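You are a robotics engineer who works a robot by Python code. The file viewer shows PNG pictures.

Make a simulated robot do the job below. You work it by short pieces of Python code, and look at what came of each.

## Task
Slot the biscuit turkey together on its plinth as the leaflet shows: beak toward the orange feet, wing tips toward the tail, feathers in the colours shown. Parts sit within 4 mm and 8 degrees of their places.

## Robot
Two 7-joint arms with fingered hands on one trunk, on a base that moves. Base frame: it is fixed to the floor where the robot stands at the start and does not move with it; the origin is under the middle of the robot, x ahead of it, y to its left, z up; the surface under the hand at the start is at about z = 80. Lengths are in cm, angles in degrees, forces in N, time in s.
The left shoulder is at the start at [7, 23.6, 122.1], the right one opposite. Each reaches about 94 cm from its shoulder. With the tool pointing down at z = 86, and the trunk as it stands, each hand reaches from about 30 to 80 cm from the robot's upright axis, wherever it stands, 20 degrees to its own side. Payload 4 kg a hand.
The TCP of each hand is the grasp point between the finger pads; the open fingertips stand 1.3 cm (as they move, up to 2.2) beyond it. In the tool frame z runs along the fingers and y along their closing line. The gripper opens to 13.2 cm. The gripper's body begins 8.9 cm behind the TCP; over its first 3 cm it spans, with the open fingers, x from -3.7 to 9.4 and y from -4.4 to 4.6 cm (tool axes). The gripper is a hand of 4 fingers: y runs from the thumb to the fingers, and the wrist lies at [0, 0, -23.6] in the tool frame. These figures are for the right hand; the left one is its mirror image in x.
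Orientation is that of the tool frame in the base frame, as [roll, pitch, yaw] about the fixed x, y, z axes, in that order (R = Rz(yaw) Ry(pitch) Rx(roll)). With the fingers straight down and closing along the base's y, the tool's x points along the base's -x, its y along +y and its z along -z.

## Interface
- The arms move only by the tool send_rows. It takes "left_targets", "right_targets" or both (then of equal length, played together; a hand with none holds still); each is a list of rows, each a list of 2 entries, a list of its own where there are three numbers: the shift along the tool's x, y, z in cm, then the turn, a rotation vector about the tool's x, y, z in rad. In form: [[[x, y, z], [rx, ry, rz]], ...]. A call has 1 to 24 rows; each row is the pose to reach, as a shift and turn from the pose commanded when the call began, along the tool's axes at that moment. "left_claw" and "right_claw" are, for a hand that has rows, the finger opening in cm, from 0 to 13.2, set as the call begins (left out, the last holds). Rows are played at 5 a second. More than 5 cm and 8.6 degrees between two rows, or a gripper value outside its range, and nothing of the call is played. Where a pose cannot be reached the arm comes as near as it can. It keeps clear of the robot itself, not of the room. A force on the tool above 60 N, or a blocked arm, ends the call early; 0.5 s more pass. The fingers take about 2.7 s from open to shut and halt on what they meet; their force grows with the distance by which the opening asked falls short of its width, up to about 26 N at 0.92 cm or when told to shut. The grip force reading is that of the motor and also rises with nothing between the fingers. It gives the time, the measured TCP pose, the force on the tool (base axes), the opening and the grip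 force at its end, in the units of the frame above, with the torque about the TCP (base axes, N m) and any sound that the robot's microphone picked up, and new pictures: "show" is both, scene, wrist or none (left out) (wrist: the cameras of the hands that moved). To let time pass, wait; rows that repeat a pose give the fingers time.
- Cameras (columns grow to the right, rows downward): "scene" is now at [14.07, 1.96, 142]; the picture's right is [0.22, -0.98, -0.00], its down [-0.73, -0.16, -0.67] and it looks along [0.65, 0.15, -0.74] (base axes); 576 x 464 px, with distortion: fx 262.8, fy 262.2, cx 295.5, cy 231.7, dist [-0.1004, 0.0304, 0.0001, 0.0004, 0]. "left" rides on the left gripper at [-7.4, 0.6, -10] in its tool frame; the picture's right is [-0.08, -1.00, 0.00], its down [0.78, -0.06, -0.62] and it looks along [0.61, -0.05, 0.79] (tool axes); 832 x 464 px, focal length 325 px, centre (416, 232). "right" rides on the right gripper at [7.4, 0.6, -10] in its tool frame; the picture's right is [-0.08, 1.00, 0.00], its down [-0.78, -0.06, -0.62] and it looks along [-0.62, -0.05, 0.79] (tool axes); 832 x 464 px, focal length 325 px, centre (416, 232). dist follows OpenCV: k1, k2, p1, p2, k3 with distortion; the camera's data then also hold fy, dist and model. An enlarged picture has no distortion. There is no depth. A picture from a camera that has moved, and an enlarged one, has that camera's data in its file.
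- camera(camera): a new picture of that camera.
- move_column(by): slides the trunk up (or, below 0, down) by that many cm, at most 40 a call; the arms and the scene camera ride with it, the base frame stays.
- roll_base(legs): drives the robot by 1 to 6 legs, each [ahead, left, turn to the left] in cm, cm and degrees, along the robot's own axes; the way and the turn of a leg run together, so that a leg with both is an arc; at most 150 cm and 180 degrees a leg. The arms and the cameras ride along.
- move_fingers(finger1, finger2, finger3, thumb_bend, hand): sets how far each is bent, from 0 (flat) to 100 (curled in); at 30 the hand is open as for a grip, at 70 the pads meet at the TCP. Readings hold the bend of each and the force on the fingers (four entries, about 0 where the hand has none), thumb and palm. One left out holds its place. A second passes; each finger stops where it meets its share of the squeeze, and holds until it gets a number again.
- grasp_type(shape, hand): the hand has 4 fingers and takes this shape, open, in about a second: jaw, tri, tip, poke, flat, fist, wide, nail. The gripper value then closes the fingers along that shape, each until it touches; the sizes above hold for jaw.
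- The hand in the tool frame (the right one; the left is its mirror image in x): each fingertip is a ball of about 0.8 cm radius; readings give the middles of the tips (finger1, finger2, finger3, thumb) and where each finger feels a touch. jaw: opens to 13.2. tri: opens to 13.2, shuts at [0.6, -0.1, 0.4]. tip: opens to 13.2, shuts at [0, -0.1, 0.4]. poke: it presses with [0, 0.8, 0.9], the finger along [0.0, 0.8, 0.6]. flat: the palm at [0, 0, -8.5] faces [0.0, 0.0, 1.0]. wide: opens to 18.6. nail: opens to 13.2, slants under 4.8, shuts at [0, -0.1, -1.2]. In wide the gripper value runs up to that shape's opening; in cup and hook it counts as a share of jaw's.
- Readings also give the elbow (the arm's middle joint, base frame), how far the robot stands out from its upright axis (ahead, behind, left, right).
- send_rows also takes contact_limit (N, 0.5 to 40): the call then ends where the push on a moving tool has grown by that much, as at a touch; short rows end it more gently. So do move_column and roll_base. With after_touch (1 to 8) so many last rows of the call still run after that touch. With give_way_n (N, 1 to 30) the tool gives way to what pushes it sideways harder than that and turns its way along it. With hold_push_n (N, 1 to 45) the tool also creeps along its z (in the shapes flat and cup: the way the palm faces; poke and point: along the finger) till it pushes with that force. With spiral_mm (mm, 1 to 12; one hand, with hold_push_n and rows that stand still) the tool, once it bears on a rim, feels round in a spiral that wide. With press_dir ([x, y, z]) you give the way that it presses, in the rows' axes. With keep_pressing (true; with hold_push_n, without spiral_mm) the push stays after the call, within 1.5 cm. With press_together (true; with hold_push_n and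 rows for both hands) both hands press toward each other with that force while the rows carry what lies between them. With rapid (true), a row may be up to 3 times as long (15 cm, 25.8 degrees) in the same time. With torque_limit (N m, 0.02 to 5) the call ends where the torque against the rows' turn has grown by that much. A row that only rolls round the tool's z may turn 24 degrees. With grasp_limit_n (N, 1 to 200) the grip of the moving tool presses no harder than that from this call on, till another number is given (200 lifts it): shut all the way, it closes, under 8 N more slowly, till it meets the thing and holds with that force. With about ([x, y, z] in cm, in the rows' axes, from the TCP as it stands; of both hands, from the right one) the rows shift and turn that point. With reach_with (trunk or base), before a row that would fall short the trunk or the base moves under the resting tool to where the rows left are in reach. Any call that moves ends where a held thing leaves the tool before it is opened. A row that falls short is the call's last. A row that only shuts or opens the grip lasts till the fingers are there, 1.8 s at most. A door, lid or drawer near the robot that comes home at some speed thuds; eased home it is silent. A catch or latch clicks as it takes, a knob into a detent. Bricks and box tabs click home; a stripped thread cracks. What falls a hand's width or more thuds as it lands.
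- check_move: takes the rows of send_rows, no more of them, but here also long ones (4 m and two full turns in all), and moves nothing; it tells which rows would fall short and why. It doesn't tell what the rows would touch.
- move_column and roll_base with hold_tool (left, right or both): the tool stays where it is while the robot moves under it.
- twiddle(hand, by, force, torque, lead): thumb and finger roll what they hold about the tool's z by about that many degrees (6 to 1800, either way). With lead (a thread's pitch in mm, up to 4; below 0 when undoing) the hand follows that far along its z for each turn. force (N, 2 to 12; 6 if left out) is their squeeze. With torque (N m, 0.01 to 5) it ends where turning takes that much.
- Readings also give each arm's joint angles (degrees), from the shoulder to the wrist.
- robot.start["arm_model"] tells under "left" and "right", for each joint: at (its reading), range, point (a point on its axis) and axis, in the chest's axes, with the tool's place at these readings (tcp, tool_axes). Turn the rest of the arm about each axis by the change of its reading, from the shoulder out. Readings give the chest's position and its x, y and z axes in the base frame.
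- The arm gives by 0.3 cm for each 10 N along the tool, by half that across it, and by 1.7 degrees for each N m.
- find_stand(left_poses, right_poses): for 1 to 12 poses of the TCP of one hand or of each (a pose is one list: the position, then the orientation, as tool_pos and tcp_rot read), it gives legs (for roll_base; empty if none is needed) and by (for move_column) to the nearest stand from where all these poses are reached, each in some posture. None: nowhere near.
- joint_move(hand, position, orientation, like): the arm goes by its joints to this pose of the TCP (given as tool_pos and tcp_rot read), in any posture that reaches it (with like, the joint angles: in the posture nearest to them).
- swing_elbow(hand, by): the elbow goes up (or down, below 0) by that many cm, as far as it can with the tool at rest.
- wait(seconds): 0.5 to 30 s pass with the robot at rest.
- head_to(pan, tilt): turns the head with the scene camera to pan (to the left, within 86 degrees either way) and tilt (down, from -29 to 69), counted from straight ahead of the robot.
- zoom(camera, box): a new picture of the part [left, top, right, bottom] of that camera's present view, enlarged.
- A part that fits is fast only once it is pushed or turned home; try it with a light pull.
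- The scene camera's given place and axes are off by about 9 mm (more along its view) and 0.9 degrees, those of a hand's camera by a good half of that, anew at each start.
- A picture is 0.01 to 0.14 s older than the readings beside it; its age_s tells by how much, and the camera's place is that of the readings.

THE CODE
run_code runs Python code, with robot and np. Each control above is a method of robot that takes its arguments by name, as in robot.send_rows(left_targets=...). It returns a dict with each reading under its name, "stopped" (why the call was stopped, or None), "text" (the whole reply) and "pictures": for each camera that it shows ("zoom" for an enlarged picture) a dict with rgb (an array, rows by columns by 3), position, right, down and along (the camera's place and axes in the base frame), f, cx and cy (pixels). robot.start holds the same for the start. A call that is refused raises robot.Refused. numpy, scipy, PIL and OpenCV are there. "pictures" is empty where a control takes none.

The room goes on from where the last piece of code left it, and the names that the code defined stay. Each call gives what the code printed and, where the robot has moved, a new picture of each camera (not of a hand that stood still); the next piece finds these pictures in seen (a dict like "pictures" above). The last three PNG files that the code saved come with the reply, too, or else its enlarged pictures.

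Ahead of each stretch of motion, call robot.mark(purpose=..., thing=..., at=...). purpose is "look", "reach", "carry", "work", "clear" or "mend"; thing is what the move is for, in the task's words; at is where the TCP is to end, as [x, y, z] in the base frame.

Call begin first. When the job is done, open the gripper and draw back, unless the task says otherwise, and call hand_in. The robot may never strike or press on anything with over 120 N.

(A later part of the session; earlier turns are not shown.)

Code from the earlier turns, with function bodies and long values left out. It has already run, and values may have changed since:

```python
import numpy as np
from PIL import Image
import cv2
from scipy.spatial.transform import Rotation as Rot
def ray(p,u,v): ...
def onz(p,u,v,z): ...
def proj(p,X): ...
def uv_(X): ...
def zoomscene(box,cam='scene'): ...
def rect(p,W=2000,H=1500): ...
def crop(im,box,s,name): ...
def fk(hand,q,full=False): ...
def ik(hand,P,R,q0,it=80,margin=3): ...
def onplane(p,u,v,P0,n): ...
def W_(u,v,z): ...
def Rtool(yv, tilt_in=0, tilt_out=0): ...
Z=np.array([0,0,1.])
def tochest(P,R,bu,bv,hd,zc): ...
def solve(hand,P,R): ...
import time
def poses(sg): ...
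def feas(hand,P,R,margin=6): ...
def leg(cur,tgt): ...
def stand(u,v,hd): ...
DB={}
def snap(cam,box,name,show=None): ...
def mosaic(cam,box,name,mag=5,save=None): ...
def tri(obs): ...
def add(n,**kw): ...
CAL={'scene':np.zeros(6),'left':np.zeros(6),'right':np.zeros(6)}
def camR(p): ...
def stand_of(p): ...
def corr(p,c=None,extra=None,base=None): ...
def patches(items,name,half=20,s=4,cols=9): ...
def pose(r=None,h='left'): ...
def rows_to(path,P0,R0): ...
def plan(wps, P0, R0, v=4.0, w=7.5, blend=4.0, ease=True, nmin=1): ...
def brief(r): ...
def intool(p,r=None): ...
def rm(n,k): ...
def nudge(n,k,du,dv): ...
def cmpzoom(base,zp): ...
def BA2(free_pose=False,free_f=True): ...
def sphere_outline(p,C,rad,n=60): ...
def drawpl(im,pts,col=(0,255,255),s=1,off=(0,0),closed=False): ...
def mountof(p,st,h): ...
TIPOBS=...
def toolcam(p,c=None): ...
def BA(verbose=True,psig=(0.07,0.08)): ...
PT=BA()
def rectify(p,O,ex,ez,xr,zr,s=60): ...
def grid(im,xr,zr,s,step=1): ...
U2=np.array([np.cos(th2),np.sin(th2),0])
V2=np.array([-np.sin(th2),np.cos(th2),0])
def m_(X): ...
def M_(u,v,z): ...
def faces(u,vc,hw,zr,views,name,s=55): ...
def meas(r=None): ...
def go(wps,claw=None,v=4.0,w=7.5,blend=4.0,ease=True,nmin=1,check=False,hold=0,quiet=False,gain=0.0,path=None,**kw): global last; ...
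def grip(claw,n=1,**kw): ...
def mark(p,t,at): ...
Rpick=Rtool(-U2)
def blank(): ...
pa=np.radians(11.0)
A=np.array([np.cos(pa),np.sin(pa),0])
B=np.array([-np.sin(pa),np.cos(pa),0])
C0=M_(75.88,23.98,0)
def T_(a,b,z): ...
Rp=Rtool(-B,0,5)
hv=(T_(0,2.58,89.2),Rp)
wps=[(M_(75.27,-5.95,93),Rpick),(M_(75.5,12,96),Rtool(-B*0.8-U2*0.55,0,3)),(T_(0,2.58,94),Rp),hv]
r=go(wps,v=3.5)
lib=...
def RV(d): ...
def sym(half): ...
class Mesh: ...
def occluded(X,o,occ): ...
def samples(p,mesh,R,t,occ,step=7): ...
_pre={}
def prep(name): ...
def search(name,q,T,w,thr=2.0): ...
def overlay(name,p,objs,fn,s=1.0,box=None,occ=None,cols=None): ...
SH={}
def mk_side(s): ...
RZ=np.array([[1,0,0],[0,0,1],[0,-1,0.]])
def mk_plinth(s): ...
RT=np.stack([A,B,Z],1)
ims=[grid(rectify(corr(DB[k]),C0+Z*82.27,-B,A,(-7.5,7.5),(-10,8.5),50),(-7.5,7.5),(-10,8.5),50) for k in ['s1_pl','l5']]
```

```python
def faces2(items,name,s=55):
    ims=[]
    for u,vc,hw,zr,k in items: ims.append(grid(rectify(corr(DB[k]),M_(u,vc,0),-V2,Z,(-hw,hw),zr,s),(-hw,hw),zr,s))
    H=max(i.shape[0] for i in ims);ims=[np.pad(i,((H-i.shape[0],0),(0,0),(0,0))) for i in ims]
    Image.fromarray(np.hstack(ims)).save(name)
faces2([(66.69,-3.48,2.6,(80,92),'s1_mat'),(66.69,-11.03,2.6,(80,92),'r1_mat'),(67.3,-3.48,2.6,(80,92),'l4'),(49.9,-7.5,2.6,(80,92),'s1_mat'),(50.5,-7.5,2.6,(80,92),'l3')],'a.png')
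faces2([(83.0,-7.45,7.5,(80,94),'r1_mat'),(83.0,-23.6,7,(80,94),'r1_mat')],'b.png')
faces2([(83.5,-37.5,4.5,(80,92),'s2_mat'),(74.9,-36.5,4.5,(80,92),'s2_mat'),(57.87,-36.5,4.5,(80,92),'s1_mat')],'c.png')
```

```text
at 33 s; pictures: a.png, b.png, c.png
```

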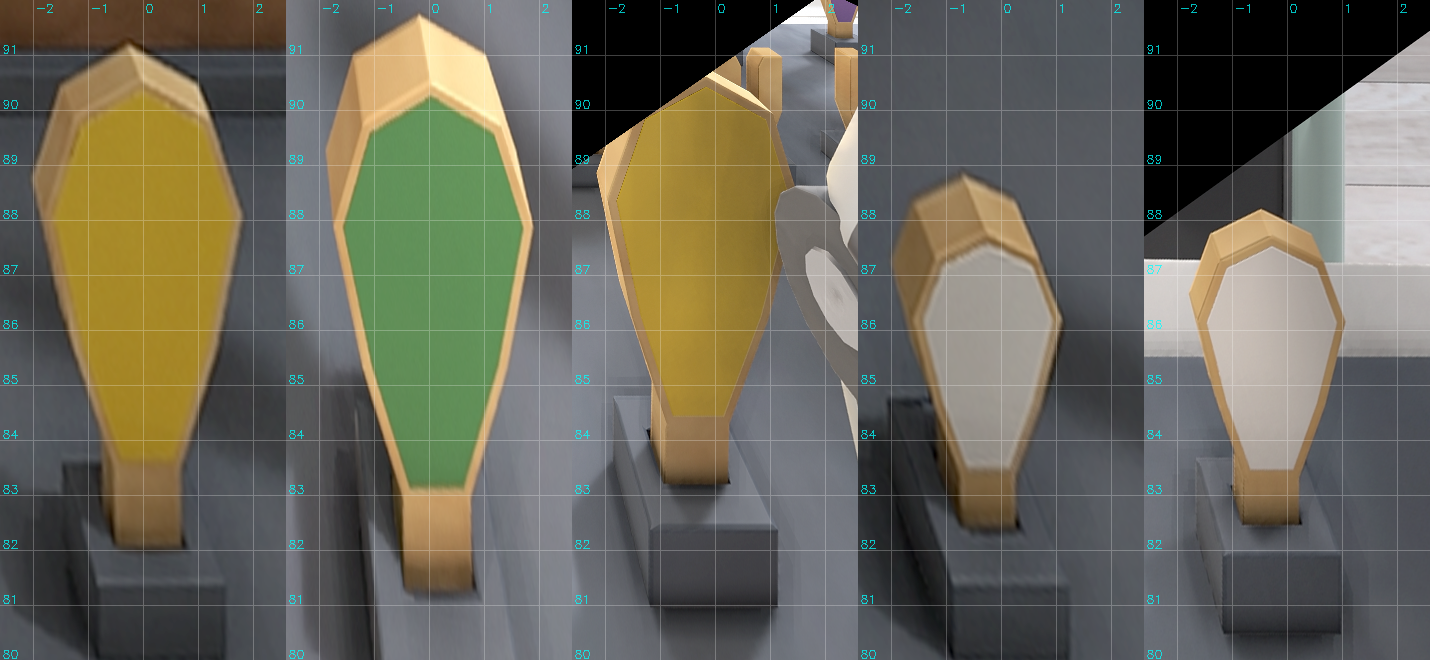

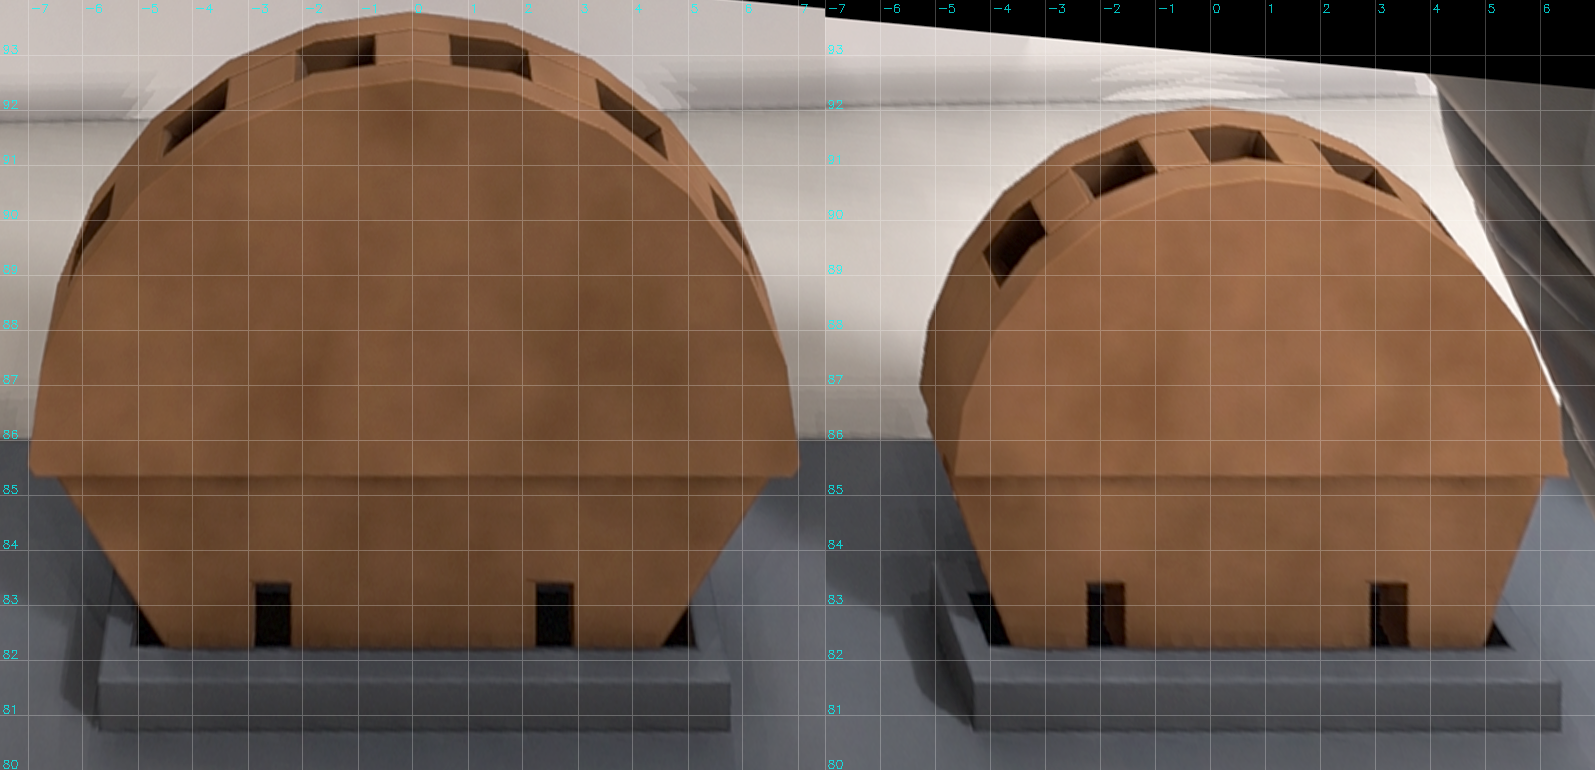

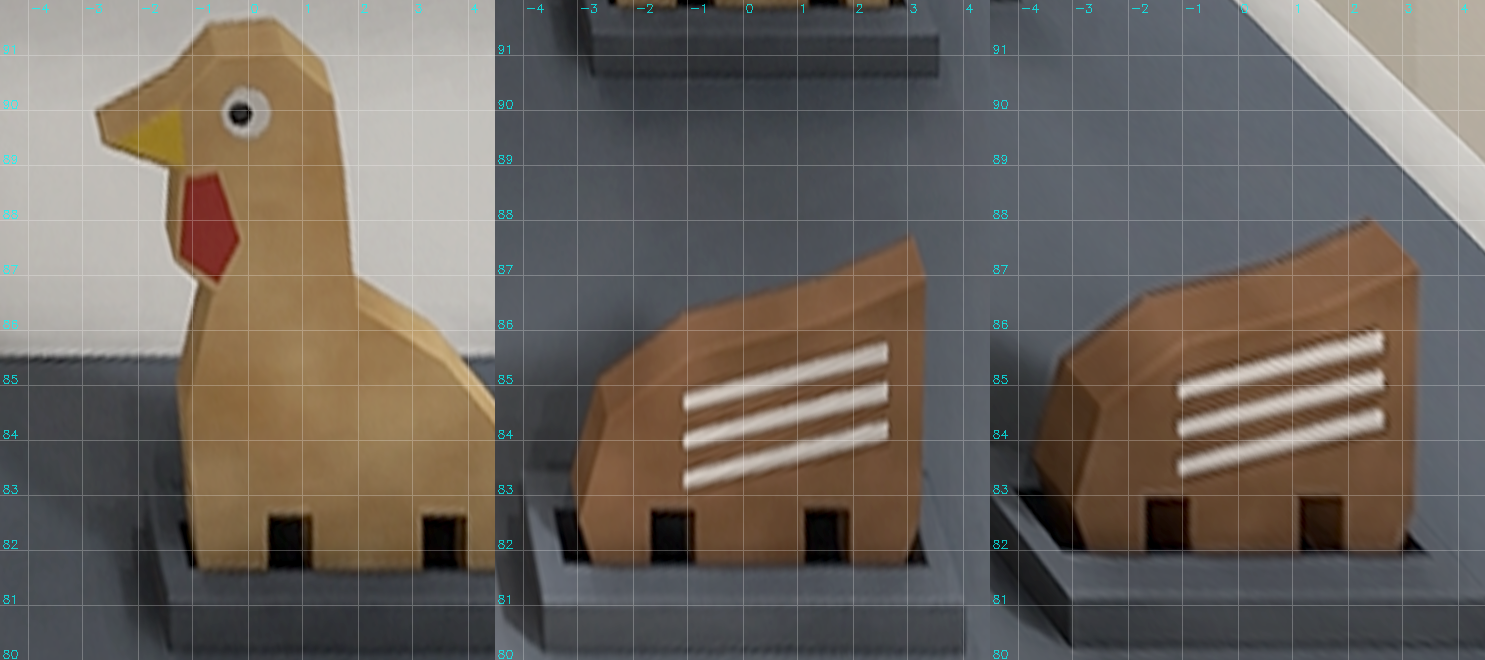

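```python
lib2=r'''
def mk_plinth(s):
    m=Mesh();f,k,w,c,c2=s['front'],s['back'],s['hw'],s['ch'],s['ch2']
    m.prism([(f,-w+c),(f+c,-w),(k-c2,-w),(k,-w+c2),(k,w-c2),(k-c2,w),(f+c,w),(f,w-c)],0,s['h'],RZ)
    for sg in (-1,1):
        b=sg*s['sp'];L=s['sl']
        m.line([(-L,b-s['w0'],0),(L,b-s['w0'],0),(L,b+s['w0'],0),(-L,b+s['w0'],0)],True)
        for e in (-1,1): m.line([(-6.1,b+e*s['fb'],0.02),(-8.1,b+e*s['fb2'],0.02)])
    return m.done()
def mk_feather(s):
    m=Mesh();t=s['t']/2
    h=[(s['sw']-s['cx'],-s['sl']),(s['sw'],-s['sl']+s['cz']),(s['sw'],0),(s['x1'],s['z1']),(s['x2'],s['z2']),(s['x3'],s['z3']),(0,s['top'])]
    m.prism(sym(h),-t,t,cross=20)
    pp_=sym([(s['px0'],s['pz0']),(s['x1']-s['i1'],s['z1']),(s['x2']-s['i2'],s['pz2']),(s['px3'],s['pz3']),(0,s['ptop'])])
    for y in (-t-.01,t+.01): m.line([(x,y,z) for x,z in pp_],True)
    return m.done()
def mk_fan(s):
    m=Mesh();R=s['R'];T=s['T']/2;t=s['t']/2;n=int(s['n'])
    arc=[(R*np.sin(a),R*np.cos(a)) for a in np.radians(np.linspace(s['a0'],0,7))]
    m.prism(sym([(arc[0][0]-s['dx'],s['zb'])]+arc),-T,T,cross=40)
    sp=s['sp'];w=s['nw']/2;b=s['bot'];cx,cz=s['chx'],s['chz']
    m.prism(sym([(sp-w-cx,b),(sp-w,b+cz),(sp-w,s['nz']),(sp+w,s['nz']),(sp+w,b+cz),(sp+w+cx,b),(s['xb'],b),(s['xt'],s['zb'])]),-t,t,skip=(7,))
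    for i in range(n):
        a=np.radians((i-(n-1)/2)*s['da']);e=np.array([np.sin(a),0,np.cos(a)]);g=np.array([np.cos(a),0,-np.sin(a)]);Y=np.array([0,1.,0])
        m.line([e*s['Rs']+g*sx*s['kw']+Y*sy*s['kt'] for sx,sy in [(-1,-1),(1,-1),(1,1),(-1,1)]],True)
    return m.done()
def mk_rib(s):
    m=Mesh();sp=s['sp'];w=s['nw']/2;cx,cz=s['chx'],s['chz'];ws=s['ws'];q=s['tw']/2;H=s['H'];top=s['top'];bx,bz=s['bx'],s['bz']
    h=[(sp-w-bx,0),(sp-w,bz),(sp-w,s['nz']),(sp+w,s['nz']),(sp+w,bz),(sp+w+bx,0),(s['x0'],0),(s['x1'],s['z1']),(s['hw'],s['z2']),(s['hw'],H),(ws+q+cx,H),(ws+q,H-cz),(ws+q,s['wz']),(ws-q,s['wz']),(ws-q,H-cz),(ws-q-cx,H),(s['x3'],H),(s['x4'],s['z4']),(s['x5'],top),(q+cx,top),(q,top-cz),(q,s['hz'])]
    m.prism(sym(h),-s['t']/2,s['t']/2);return m.done()
def notch2(s):
    w=s['nw']/2;bx,bz=s['bx'],s['bz'];o=[]
    for c in (-s['sp'],s['sp']): o+=[(c-w-bx,0),(c-w,bz),(c-w,s['nz']),(c+w,s['nz']),(c+w,bz),(c+w+bx,0)]
    return o
def mk_wing(s):
    m=Mesh();t=s['t']/2
    m.prism(notch2(s)+[(s['x%d'%i],s['z%d'%i]) for i in range(8)],-t,t)
    for y in (-t-.01,t+.01):
        for k in range(3):
            z0=s['s0']+k*s['sd'];m.line([(s['sx0'],y,z0),(s['sx1'],y,z0+s['sr']),(s['sx1'],y,z0+s['sr']+s['sh']),(s['sx0'],y,z0+s['sh'])],True)
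    return m.done()
def mk_head(s):
    m=Mesh();t=s['t']/2
    m.prism(notch2(s)+[(s['x%d'%i],s['z%d'%i]) for i in range(16)],-t,t);return m.done()
def vd(pts): 
    d={}
    for i,(x,z) in enumerate(pts): d['x%d'%i]=x;d['z%d'%i]=z
    return d
'''
exec(lib2)
SH['plinth']=dict(front=-9.0,back=6.8,hw=6.2,ch=2.15,ch2=1.75,h=1.0,sp=2.6,sl=5.04,w0=0.35,fb=.27,fb2=1.28)
SH['fL']=dict(t=.6,sw=.61,cx=.15,cz=.3,sl=2.4,x1=1.3,z1=2.1,x2=1.78,z2=4.55,x3=1.2,z3=6.3,top=6.95,px0=.52,pz0=.05,i1=.16,i2=.16,pz2=4.53,px3=1.08,pz3=6.15,ptop=6.75)
SH['fS']=dict(t=.6,sw=.52,cx=.15,cz=.3,sl=2.2,x1=1.0,z1=1.25,x2=1.33,z2=2.75,x3=.9,z3=3.85,top=4.25,px0=.42,pz0=.05,i1=.16,i2=.16,pz2=2.73,px3=.78,pz3=3.7,ptop=4.08)
SH['fanL']=dict(R=7.0,T=1.45,t=.7,n=6,a0=90,dx=0,zb=-.2,sp=2.6,nw=.7,bot=-4.7,nz=-2.5,chx=.2,chz=.35,xb=3.85,xt=6.75,da=23,Rs=6.97,kw=.72,kt=.36)
SH['fanS']=dict(R=5.55,T=1.45,t=.7,n=5,a0=90,dx=0,zb=-.0,sp=2.6,nw=.7,bot=-4.4,nz=-2.2,chx=.2,chz=.35,xb=3.95,xt=5.45,da=21.5,Rs=5.53,kw=.62,kt=.36)
SH['rib']=dict(t=.75,sp=2.6,nw=.7,nz=2.2,bx=.2,bz=.35,x0=4.6,x1=5.5,z1=1.15,hw=6.09,z2=2.8,H=5.0,ws=4.78,tw=.7,chx=.2,chz=.35,wz=3.25,x3=3.8,x4=2.6,z4=6.25,x5=1.1,top=6.8,hz=4.85)
SH['wing']=dict(t=.6,sp=1.4,nw=.8,nz=2.0,bx=.2,bz=.35,s0=2.35,sd=.72,sr=.92,sh=.33,sx0=-1.2,sx1=2.5,**vd([(2.4,0),(3.1,1.6),(3.17,6.2),(1.4,5.4),(-1.0,4.9),(-2.6,3.75),(-3.08,1.9),(-2.5,0)]))
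SH['head']=dict(t=.6,sp=1.4,nw=.8,nz=2.0,bx=.2,bz=.35,**vd([(2.7,0),(2.75,3.2),(1.25,4.9),(-.2,5.75),(-.62,9.5),(-1.55,10.3),(-2.75,10.25),(-3.4,9.5),(-4.8,8.75),(-3.42,8.25),(-3.5,6.7),(-2.8,6.05),(-3.25,4.4),(-3.2,2.5),(-3.05,0.9),(-2.9,0)]))
MK=dict(side=mk_side,plinth=mk_plinth,fL=mk_feather,fS=mk_feather,fanL=mk_fan,fanS=mk_fan,rib=mk_rib,wing=mk_wing,head=mk_head)
RM=np.stack([-V2,U2,Z],1)
OB={}
def put(n,k,R,t,zmin=-1): OB[n]=dict(k=k,R=np.array(R,float),t=np.array(t,float),zmin=zmin)
put('plinth','plinth',RT,C0+Z*82.27)
put('side1','side',RM,M_(75.28,-5.95,80.9),82.0);put('side2','side',RM,M_(75.22,-20.93,81.0),82.0)
put('fanL','fanL',RM,M_(83.72,-7.45,85.55),82.2);put('fanS','fanS',RM,M_(83.72,-24.5,85.25),82.2)
put('rib1','rib',RM,M_(58.2,-5.96,80.9),82.1);put('rib2','rib',RM,M_(58.2,-20.92,80.92),82.1)
for n in ['Y1','G1','R1','R2','Y2','G2']: put(n,'fL',RM,PT[n]+0.3*U2-6.95*Z,82.7)
for n,v in zip(['W','O1','P1','O2','P2'],[-7.2,-14.8,-22.4,-30.0,-37.6]): put(n,'fS',RM,M_(50.2,v,83.4),82.7)
put('wing1','wing',RM,M_(75.17,-36.62,80.8),82.1);put('wing2','wing',RM,M_(58.17,-36.6,80.95),82.1)
put('head','head',RM,M_(83.8,-39.65,80.7),82.1)
def meshes(): return {k:MK[k](SH[k]) for k in SH}
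MS=meshes()
def objs(names): return [(MS[OB[n]['k']],OB[n]['R'],OB[n]['t']) for n in names]
MAT=[n for n in OB if n!='plinth']
overlay('s2_mat',corr(DB['s2_mat']),objs(MAT),'a.png',1.4);overlay('l3',corr(DB['l3']),objs(MAT),'b.png',0.8);
```

```text
at 33 s; pictures: a.png, b.png
```

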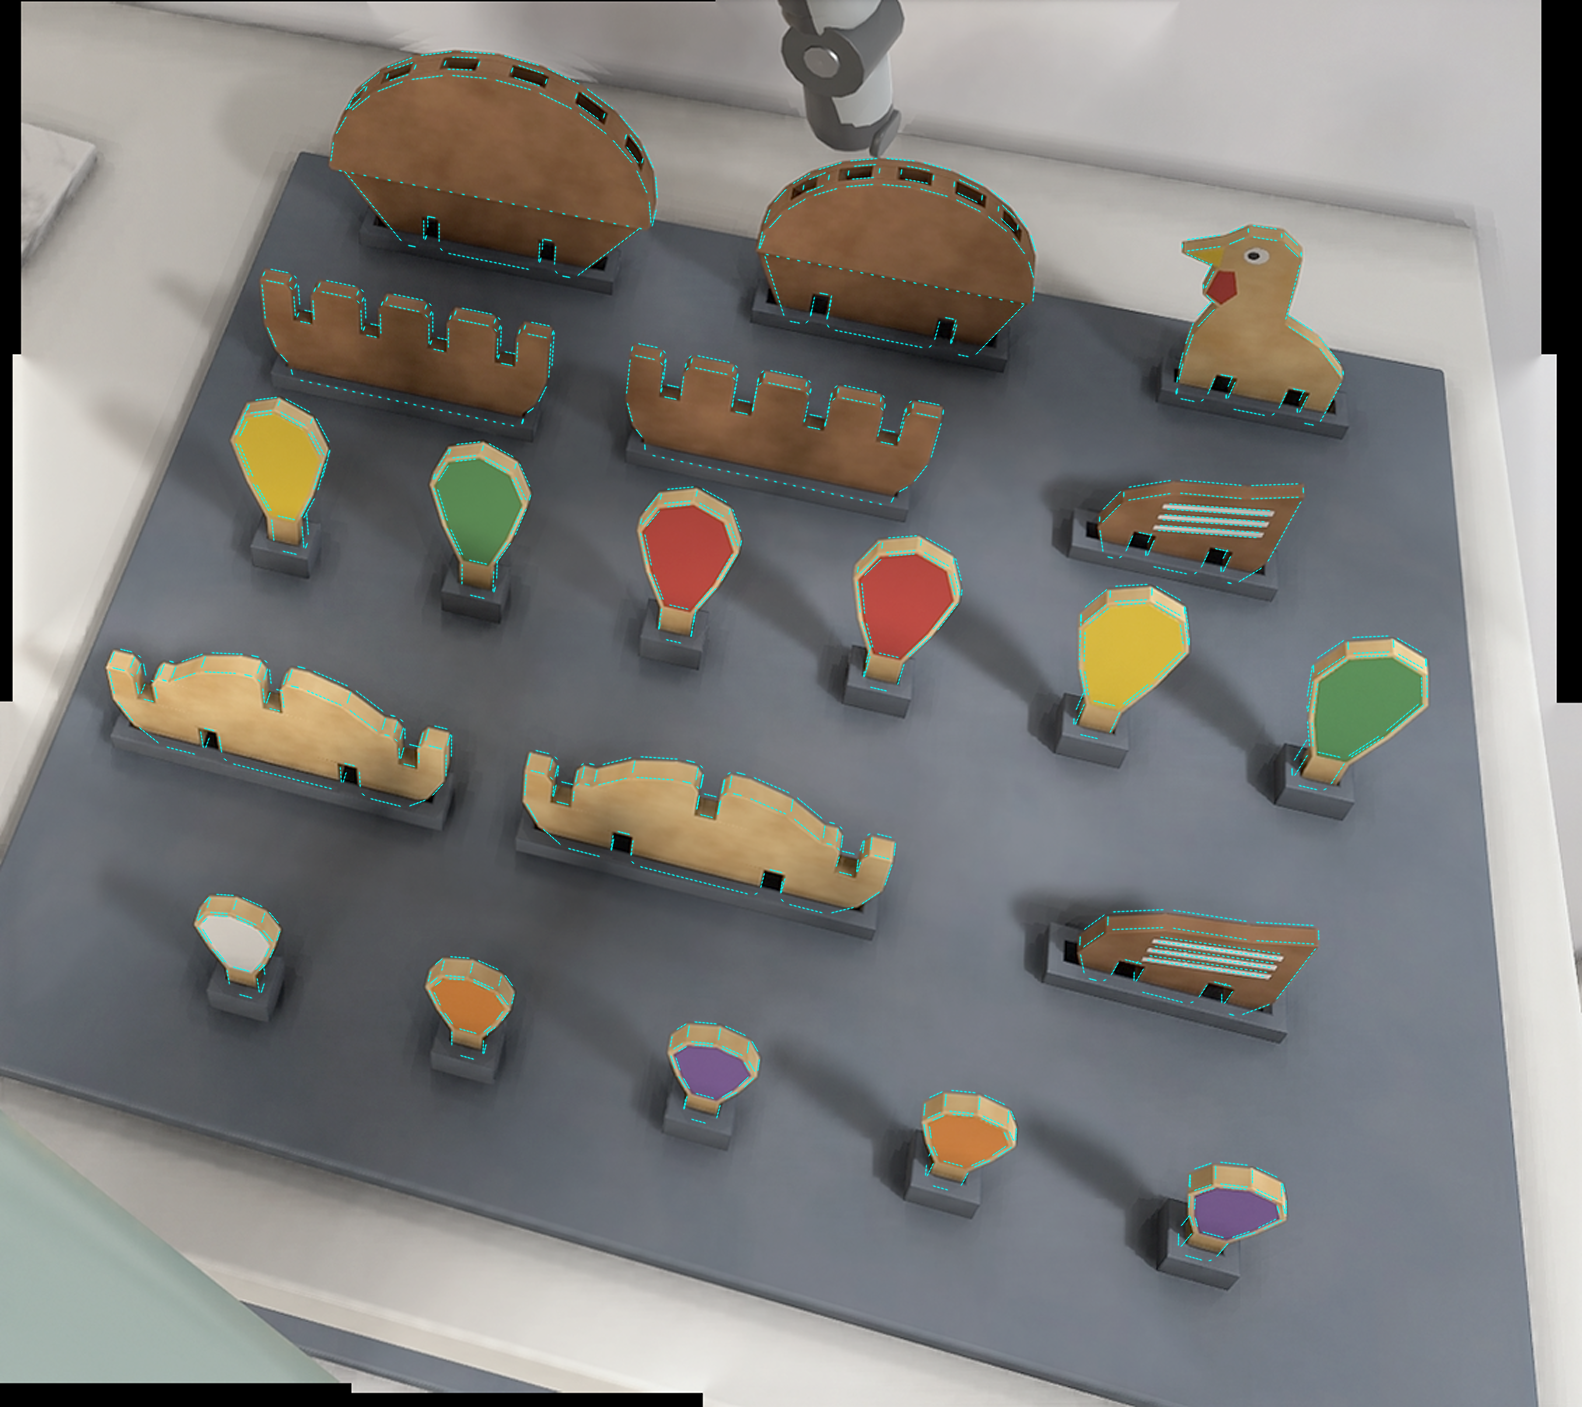

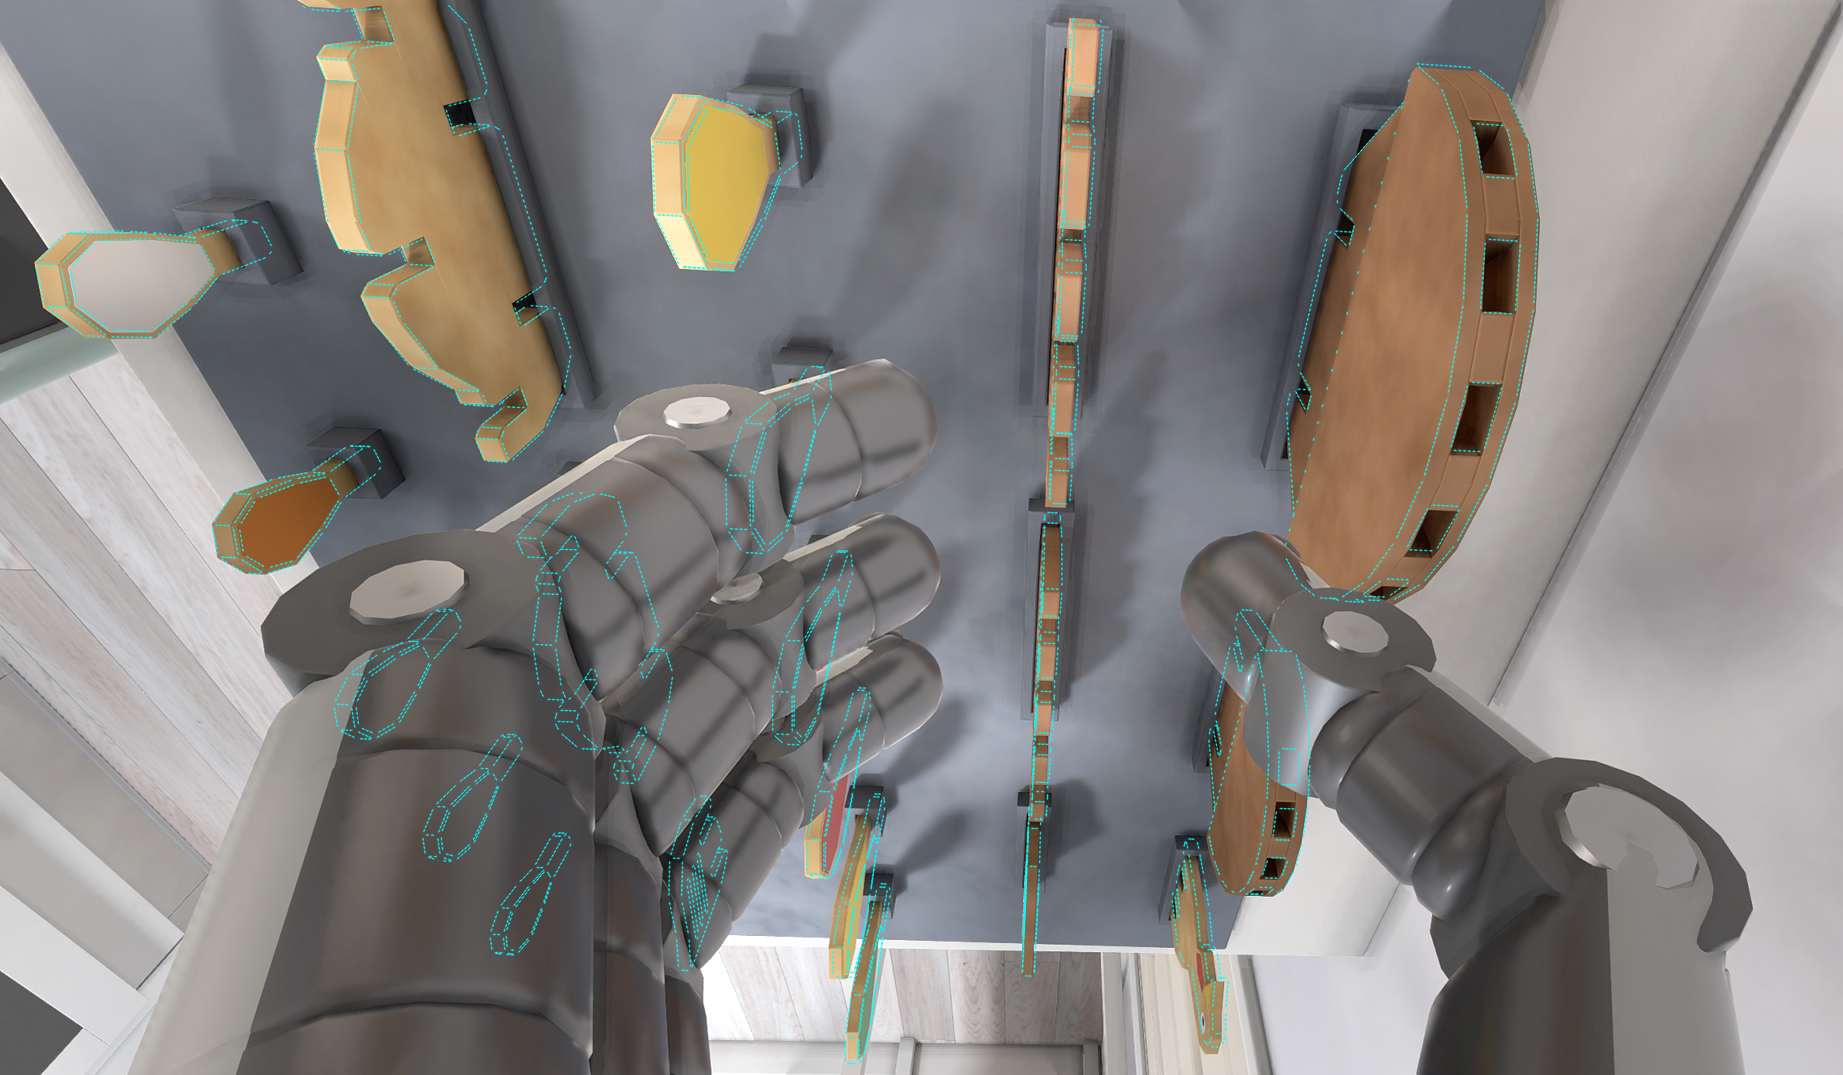

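```python
lib3=r'''
EX={}
def gkey(p): return (p['cam'],)+tuple(np.round(p['position'],2))+tuple(np.round(p['along'],4))
def cam(name):
    p=DB[name];return corr(p,extra=EX.get(gkey(p),np.zeros(6)))
CALSIG={'scene':[.6,.6,1.5,.6,.6,.6],'left':[.35,.35,.6,.35,.35,.35],'right':[.35,.35,.6,.35,.35,.35]}
def fit(vo,free,shapes={},cal=(),ws=(7,5,3.5,2.5,2.5),psig=(0.07,0.09),osig=(1.0,6.0),fixcam=(),sig=1.5,verbose=True,ssig=0.15,tips=False,priors={},extraocc=()):
    # vo: {view:[objects]}
    global MS
    idx={};n=0
    def alloc(k,m):
        nonlocal n
        idx[k]=np.arange(n,n+m);n+=m
    for o in free: alloc(('o',o),6)
    for v in vo:
        k=gkey(DB[v]);EX.setdefault(k,np.zeros(6))
        if ('e',k) not in idx and v not in fixcam: alloc(('e',k),6)
    for c in cal: alloc(('c',c),6)
    for k,ps in shapes.items(): alloc(('s',k),len(ps))
    S0={k:dict(SH[k]) for k in shapes};O0={o:(OB[o]['R'].copy(),OB[o]['t'].copy()) for o in free}
    for w in ws:
        for k in shapes: MS[k]=MK[k](SH[k])
        meas_=[]
        for v,names in vo.items():
            p=cam(v);occ=objs(list(names)+list(extraocc));sc=max(1,0.8*p['f']/1000) if p['cam']!='scene' else 0.8
            for o in names:
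                m=MS[OB[o]['k']];I,J,Sx,q,T=samples(p,m,OB[o]['R'],OB[o]['t'],occ)
                if not len(I): continue
                qq,N,ok,wt=search(v,q,T,max(2,round(w*sc)))
                X=(m.V[I]+(m.V[J]-m.V[I])*Sx[:,None])@OB[o]['R'].T+OB[o]['t'];ok&=X[:,2]>OB[o]['zmin']
                if ok.sum()>3: meas_.append((v,o,I[ok],J[ok],Sx[ok],qq[ok],N[ok],wt[ok]))
        for it in range(3):
            H=np.zeros((n,n));b=np.zeros(n);dV={};stats=[]
            for k,ps in shapes.items():
                MS[k]=MK[k](SH[k]);dV[k]=np.array([(MK[k]({**SH[k],a:SH[k][a]+1e-3}).V-MS[k].V)/1e-3 for a in ps])
            cams={v:cam(v) for v in vo}
            for v,o,I,J,Sx,qq,N,wt in meas_:
                p=cams[v];O=OB[o];m=MS[O['k']];x=m.V[I]+(m.V[J]-m.V[I])*Sx[:,None];X=x@O['R'].T+O['t'];Rc=np.stack([p['right'],p['down'],p['along']],1)
                d=X-p['position'];c=d@Rc;r_=((proj(p,X)-qq)*N).sum(1)
                gc=p['f']*np.c_[N[:,0]/c[:,2],N[:,1]/c[:,2],-(N[:,0]*c[:,0]+N[:,1]*c[:,1])/c[:,2]**2];g=gc@Rc.T
                Js=[];ii=[];dg=np.pi/180
                if ('o',o) in idx: Js.append(np.c_[g,np.cross(X-O['t'],g)*dg]);ii.append(idx['o',o])
                ke=('e',gkey(DB[v]))
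                if ke in idx: Js.append(-np.c_[g,np.cross(d,g)*dg]);ii.append(idx[ke])
                if ('c',p['cam']) in idx: Js.append(-np.c_[gc,np.cross(c,gc)*dg]);ii.append(idx['c',p['cam']])
                if O['k'] in shapes:
                    D=dV[O['k']];dx=D[:,I]+(D[:,J]-D[:,I])*Sx[None,:,None];Js.append(np.einsum('pnk,nk->np',dx,g@O['R']));ii.append(idx['s',O['k']])
                stats.append((v,o,len(r_),np.median(np.abs(r_))))
                if not Js: continue
                Jm=np.hstack(Js);ii=np.concatenate(ii);W=wt/(1+(r_/(0.35*w))**2)/sig**2
                H[np.ix_(ii,ii)]+=Jm.T@(Jm*W[:,None]);b[ii]-=Jm.T@(W*r_)
            def prior(ii,val,sg):
                sg=np.array(sg,float);H[ii,ii]+=1/sg**2;b[ii]-=val/sg**2
            for k,ii in idx.items():
                if k[0]=='e': prior(ii,EX[k[1]],[psig[0]]*3+[psig[1]]*3)
                elif k[0]=='c': prior(ii,CAL[k[1]],CALSIG[k[1]])
                elif k[0]=='s': prior(ii,np.array([SH[k[1]][a]-S0[k[1]][a] for a in shapes[k[1]]]),[ssig*(8 if a in('da','a0') else 1) for a in shapes[k[1]]])
                else:
                    O=OB[k[1]];R0,t0=O0[k[1]];val=np.r_[O['t']-t0,np.degrees(Rot.from_matrix(O['R']@R0.T).as_rotvec())]
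                    sg=np.array(priors.get(k[1],[osig[0]]*3+[osig[1]]*3),float);Q=np.kron(np.eye(2),R0);Wm=Q@np.diag(1/sg**2)@Q.T
                    H[np.ix_(ii,ii)]+=Wm;b[ii]-=Wm@val
            if tips and 'left' in cal:
                for v,T_t,uv,sg in TIPOBS:
                    f0=lambda c_:(proj(toolcam(DB[v],c_),T_t)-uv).ravel()/sg
                    r0=f0(CAL['left']);Jm=np.array([(f0(CAL['left']+1e-3*e)-r0)/1e-3 for e in np.eye(6)]).T;ii=idx['c','left'];H[np.ix_(ii,ii)]+=Jm.T@Jm;b[ii]-=Jm.T@r0
            dx=np.linalg.solve(H,b)
            for k,ii in idx.items():
                d=dx[ii]
                if k[0]=='e': EX[k[1]]=EX[k[1]]+d
                elif k[0]=='c': CAL[k[1]]=CAL[k[1]]+d
                elif k[0]=='s':
                    for a,e in zip(shapes[k[1]],d): SH[k[1]][a]+=float(e)
                else: OB[k[1]]['t']=OB[k[1]]['t']+d[:3];OB[k[1]]['R']=RV(d[3:])@OB[k[1]]['R']
    for k in shapes: MS[k]=MK[k](SH[k])
    C=np.linalg.inv(H)
    if verbose:
        for v in vo: print(v,np.round(EX[gkey(DB[v])],2),' '.join('%s:%d/%.2f'%s[1:] for s in stats if s[0]==v))
        for c in cal: print(c,CAL[c],np.sqrt(np.diag(C))[idx['c',c]])
        for k in shapes: print(k,{a:round(SH[k][a],2) for a in shapes[k]})
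    return C,idx
def showM(names):
    for n in names: print(n,m_(OB[n]['t']),np.degrees(Rot.from_matrix(RM.T@OB[n]['R']).as_rotvec()))
'''
exec(lib3)
for k in DB:
    if 'extra' in DB[k]: EX[gkey(DB[k])]=DB[k].pop('extra')
# held plate
P,R=pose();put('held1','side',np.stack([A,B,Z],1)@RV([0,0,0]),T_(0,2.95,84.4))
OB['held1']['R']=RT@RV([-2,0,0])
overlay('l5',cam('l5'),objs(['plinth','held1']),'a.png',0.7);overlay('s5',cam('s5'),objs(['plinth','held1']),'b.png',2);
```

```text
at 33 s; pictures: a.png, b.png
```

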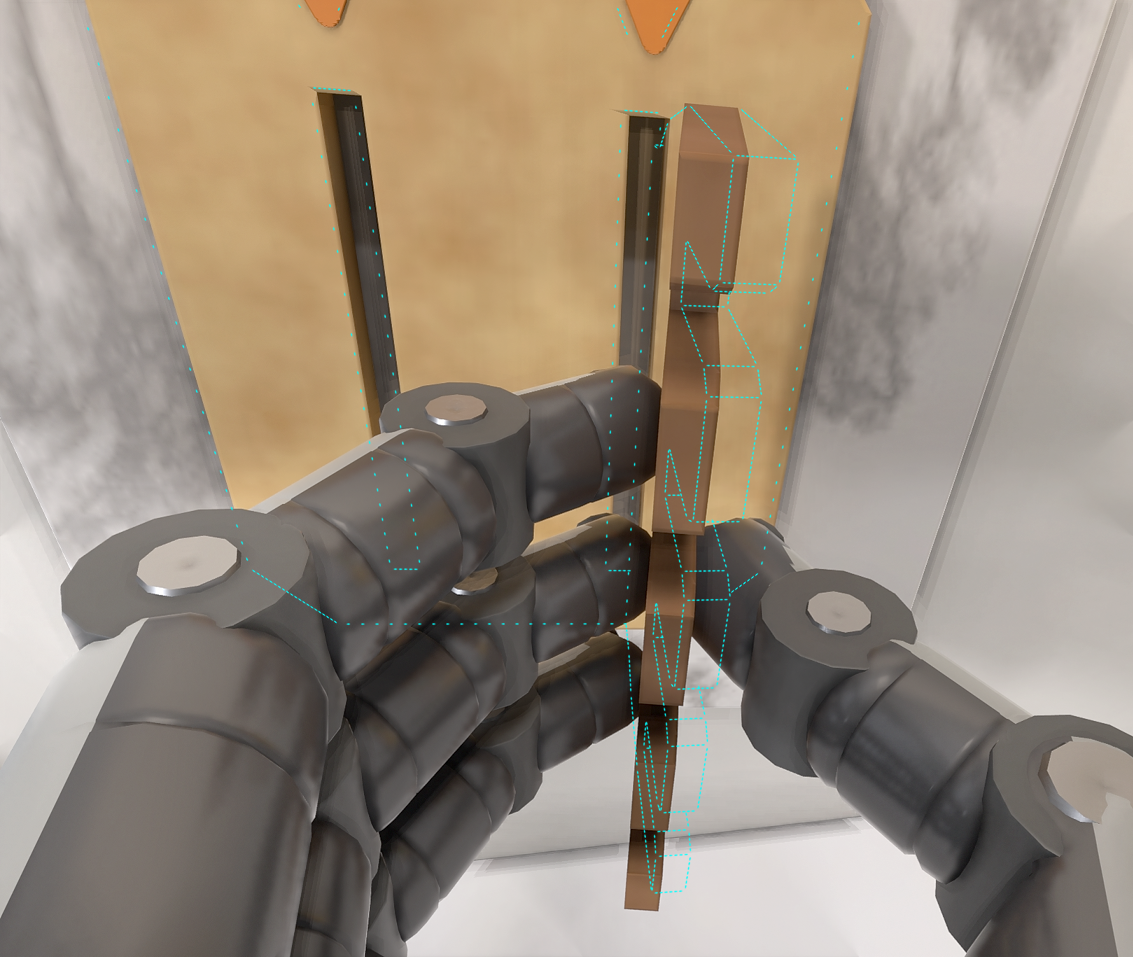

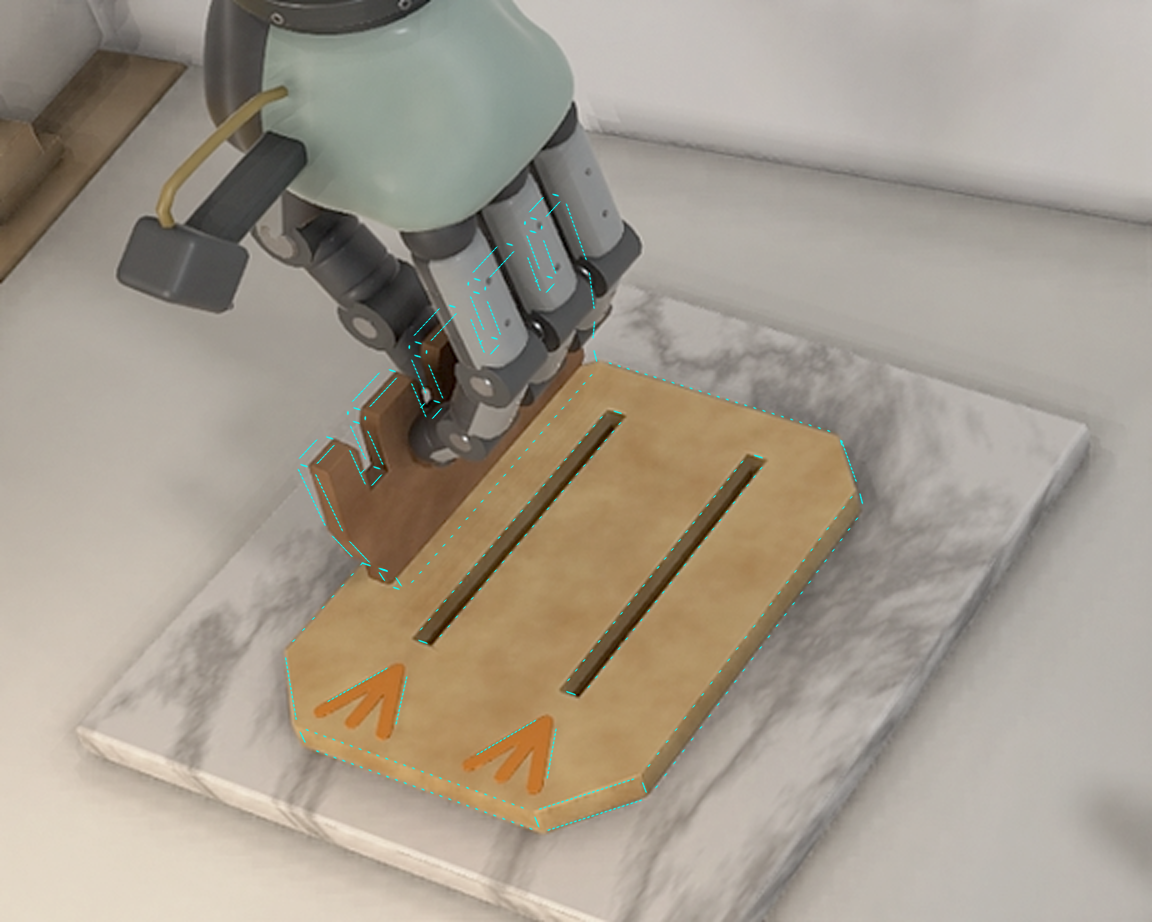

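```python
t0=time.time()
VO={'s1_mat':MAT,'s2_mat':MAT,'r1_mat':MAT,'r2':['G2','Y2','wing1','side2','fanS'],'l2':MAT+['plinth'],'l3':['W','O1','rib1','Y1','side1','side2','fanL','fanS','wing1','head','G2','Y2'],'l4':['Y1','side1','fanL'],'s1_pl':['plinth'],'s2_pl':['plinth'],'r1_pl':['plinth'],'s5':['plinth']}
for k in ['l4','l5','r2']: EX[gkey(DB[k])]=np.zeros(6)
fit({'r2':VO['r2'],'l4':VO['l4']},[],ws=(14,10,7,5),psig=(.15,.2))
OB['held1']['R']=RT@RV([3,0,0]);OB['held1']['t']=T_(0,3.1,84.4)
fit({'l5':['plinth']},[],ws=(14,10,7,5),psig=(.1,.1),extraocc=['held1'])
fit(VO,MAT+['plinth'],cal=['scene','left','right'],ws=(7,5,4),tips=True,verbose=False)
skip={'n','a0','dx','sl','cx','cz','bot','bx','bz'}
SHP={k:[a for a in SH[k] if a not in skip or (k=='plinth')] for k in SH}
for k in ('fanL','fanS'): SHP[k]=[a for a in SHP[k] if a not in('chx','chz')]
fit(VO,MAT+['plinth'],shapes=SHP,cal=['scene','left','right'],ws=(5,4,3,2.5,2.5),tips=True)
showM(OB);print(time.time()-t0)
overlay('r1_mat',cam('r1_mat'),objs(MAT),'a.png',1);overlay('l4',cam('l4'),objs(['Y1','side1','fanL']),'b.png',0.8);
```

```text
r2 [ 0.31  0.14  0.07 -0.05  0.33 -0.11] G2:107/1.41 Y2:96/1.83 wing1:150/0.45 side2:114/0.84 fanS:201/1.13
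l4 [ 0.2   0.08 -0.07 -0.26  0.56 -0.18] Y1:196/1.57 side1:65/2.36 fanL:216/1.24
l5 [-0.01 -0.14 -0.15 -0.04  0.02  0.13] plinth:135/0.36
s1_mat [ 0.01  0.01  0.02  0.01  0.02 -0.01] side1:125/0.20 side2:120/0.13 fanL:107/0.22 fanS:124/0.09 rib1:111/0.14 rib2:109/0.16 Y1:69/0.37 G1:79/0.27 R1:77/0.14 R2:77/0.12 Y2:79/0.27 G2:63/0.13 W:45/0.15 O1:51/0.20 P1:40/0.17 O2:54/0.24 P2:38/0.26 wing1:107/0.11 wing2:118/0.10 head:67/0.25
s2_mat [-0.01 -0.03 -0.02  0.02 -0.    0.01] side1:118/0.25 side2:127/0.19 fanL:143/0.19 fanS:135/0.12 rib1:113/0.29 rib2:137/0.18 Y1:63/0.42 G1:69/0.19 R1:71/0.23 R2:76/0.17 Y2:81/0.26 G2:84/0.21 W:40/0.22 O1:46/0.18 P1:43/0.13 O2:52/0.19 P2:48/0.27 wing1:126/0.13 wing2:143/0.12 head:84/0.23
r1_mat [-0.01 -0.01 -0.02  0.04 -0.02 -0.05] side1:237/0.32 side2:225/0.27 fanL:298/0.33 fanS:266/0.25 rib1:284/0.14 rib2:283/0.12 Y1:145/0.56 G1:145/0.24 R1:153/0.29 R2:171/0.32 Y2:100/0.50 wing1:227/0.21 head:11/0.16
r2 [ 0.01  0.01  0.03 -0.03  0.02  0.04] G2:105/0.35 Y2:126/0.41 wing1:145/0.13 side2:116/0.33 fanS:212/0.18
l2 [ 0.04 -0.02 -0.01 -0.03 -0.04  0.06] rib1:182/0.18 rib2:202/0.15 Y1:89/0.91 G1:92/0.52 W:60/0.21 O1:67/0.24 P1:66/0.21 O2:80/0.24 P2:67/0.16 wing2:178/0.34 plinth:219/0.19
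l3 [-0.11  0.01 -0.02  0.07 -0.02  0.15] W:187/0.28 O1:149/0.29 rib1:325/0.19 Y1:142/0.78 side1:246/0.73 side2:194/0.47 fanL:383/0.54 fanS:114/0.26 wing1:184/0.45 head:112/0.18 G2:88/0.40 Y2:132/0.37
l4 [ 0.07  0.01  0.02 -0.08  0.04 -0.22] Y1:180/0.58 side1:474/0.44 fanL:218/0.17
s1_pl [ 0.01  0.01  0.02  0.01  0.02 -0.01] plinth:271/0.17
s2_pl [-0.01 -0.03 -0.02  0.02 -0.    0.01] plinth:255/0.13
r1_pl [-0.01 -0.01 -0.02  0.04 -0.02 -0.05] plinth:292/0.22
s5 [ 0.    0.01  0.   -0.01 -0.    0.  ] plinth:245/0.12
scene [ 0.06  0.53 -2.09 -0.37 -0.61  0.63] [0.11 0.11 0.13 0.08 0.09 0.09]
left [ 0.18 -0.4   0.61  0.23 -0.05  0.31] [0.03 0.04 0.09 0.07 0.08 0.09]
right [ 0.09  0.15 -0.54 -0.19  0.01  0.21] [0.08 0.09 0.09 0.09 0.09 0.1 ]
side {'pitch': 2.8, 'sw': 0.81, 'top': 6.15, 'sd': 2.21, 'chx': 0.2, 'chz': 0.42, 'x0': 4.9, 'x1': 4.94, 'z1': 0.95, 'x2': 5.48, 'z2': 1.69, 'hw': 5.9, 'z3': 3.41, 't': 0.6}
plinth {'front': -8.98, 'back': 6.81, 'hw': 6.19, 'ch': 2.11, 'ch2': 1.77, 'h': 1.0, 'sp': 2.59, 'sl': 5.05, 'w0': 0.35, 'fb': 0.24, 'fb2': 1.28}
fL {'t': 0.59, 'sw': 0.59, 'x1': 1.28, 'z1': 2.16, 'x2': 1.8, 'z2': 4.46, 'x3': 1.25, 'z3': 6.19, 'top': 6.88, 'px0': 0.49, 'pz0': 0.22, 'i1': 0.14, 'i2': 0.17, 'pz2': 4.5, 'px3': 1.12, 'pz3': 6.09, 'ptop': 6.69}
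fS {'t': 0.56, 'sw': 0.51, 'x1': 0.98, 'z1': 1.25, 'x2': 1.35, 'z2': 2.78, 'x3': 0.94, 'z3': 3.89, 'top': 4.34, 'px0': 0.39, 'pz0': 0.1, 'i1': 0.17, 'i2': 0.17, 'pz2': 2.76, 'px3': 0.81, 'pz3': 3.76, 'ptop': 4.15}
fanL {'R': 6.99, 'T': 1.48, 't': 0.72, 'zb': -0.18, 'sp': 2.6, 'nw': 0.7, 'nz': -2.58, 'xb': 3.88, 'xt': 6.81, 'da': 23.38, 'Rs': 6.93, 'kw': 0.73, 'kt': 0.34}
fanS {'R': 5.58, 'T': 1.5, 't': 0.7, 'zb': 0.23, 'sp': 2.59, 'nw': 0.7, 'nz': -2.18, 'xb': 3.92, 'xt': 5.66, 'da': 23.84, 'Rs': 5.54, 'kw': 0.66, 'kt': 0.34}
rib {'t': 0.7, 'sp': 2.59, 'nw': 0.7, 'nz': 2.22, 'x0': 4.6, 'x1': 5.47, 'z1': 1.16, 'hw': 6.09, 'z2': 2.82, 'H': 5.02, 'ws': 4.79, 'tw': 0.71, 'chx': 0.2, 'chz': 0.4, 'wz': 3.23, 'x3': 3.79, 'x4': 2.6, 'z4': 6.21, 'x5': 1.19, 'top': 6.82, 'hz': 4.82}
wing {'t': 0.59, 'sp': 1.4, 'nw': 0.8, 'nz': 2.03, 's0': 2.41, 'sd': 0.7, 'sr': 0.91, 'sh': 0.33, 'sx0': -1.23, 'sx1': 2.53, 'x0': 2.38, 'z0': 0.01, 'x1': 3.08, 'z1': 1.64, 'x2': 3.2, 'z2': 6.22, 'x3': 1.4, 'z3': 5.42, 'x4': -0.98, 'z4': 4.84, 'x5': -2.59, 'z5': 3.69, 'x6': -3.12, 'z6': 1.86, 'x7': -2.52, 'z7': -0.01}
head {'t': 0.6, 'sp': 1.4, 'nw': 0.79, 'nz': 2.01, 'x0': 2.69, 'z0': 0.0, 'x1': 2.69, 'z1': 3.23, 'x2': 1.29, 'z2': 4.9, 'x3': -0.2, 'z3': 5.75, 'x4': -0.62, 'z4': 9.52, 'x5': -1.52, 'z5': 10.38, 'x6': -2.76, 'z6': 10.28, 'x7': -3.42, 'z7': 9.48, 'x8': -4.81, 'z8': 8.68, 'x9': -3.33, 'z9': 8.21, 'x10': -3.51, 'z10': 6.61, 'x11': -2.75, 'z11': 6.15, 'x12': -3.27, 'z12': 4.35, 'x13': -3.26, 'z13': 2.5, 'x14': -3.04, 'z14': 0.9, 'x15': -2.9, 'z15': 0.0}
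plinth [75.9  24.03 82.42] [ 0.13  0.11 82.88]
side1 [75.14 -5.93 81.22] [ 0.59 -0.29 -0.31]
side2 [ 75.09 -20.86  81.21] [0.35 0.27 0.08]
fanL [83.56 -7.42 85.8 ] [-0.06 -0.13 -0.24]
fanS [ 83.55 -24.39  85.36] [ 0.09  0.03 -0.14]
rib1 [58.14 -5.88 80.94] [ 0.08  0.02 -0.11]
rib2 [ 58.12 -20.85  80.91] [ 0.08  0.09 -0.1 ]
Y1 [66.75 -3.36 83.67] [-1.52  0.71 -1.18]
G1 [ 66.71 -10.99  83.69] [-1.72  0.04 -0.4 ]
R1 [ 66.7  -18.58  83.7 ] [-1.56 -0.21 -0.27]
R2 [ 66.69 -26.18  83.67] [-1.61 -0.31 -0.22]
Y2 [ 66.65 -33.74  83.65] [-1.9   0.08 -0.46]
G2 [ 66.64 -41.33  83.65] [-1.83  0.   -0.21]
W [50.16 -7.16 83.42] [0.27 0.02 0.28]
O1 [ 50.13 -14.74  83.41] [0.   0.09 0.02]
P1 [ 50.13 -22.34  83.38] [0.12 0.08 0.22]
O2 [ 50.11 -29.93  83.36] [ 0.13  0.01 -0.25]
P2 [ 50.1  -37.53  83.34] [ 0.09 -0.01 -0.38]
wing1 [ 75.08 -36.57  80.88] [0.25 0.03 0.22]
wing2 [ 58.11 -36.55  80.85] [ 0.3  -0.29  0.04]
head [ 83.52 -39.55  80.93] [-0.06  0.38  0.03]
held1 [76.25 27.06 84.4 ] [ 2.45  2.18 83.08]
7.553427696228027
at 33 s; pictures: a.png, b.png
```

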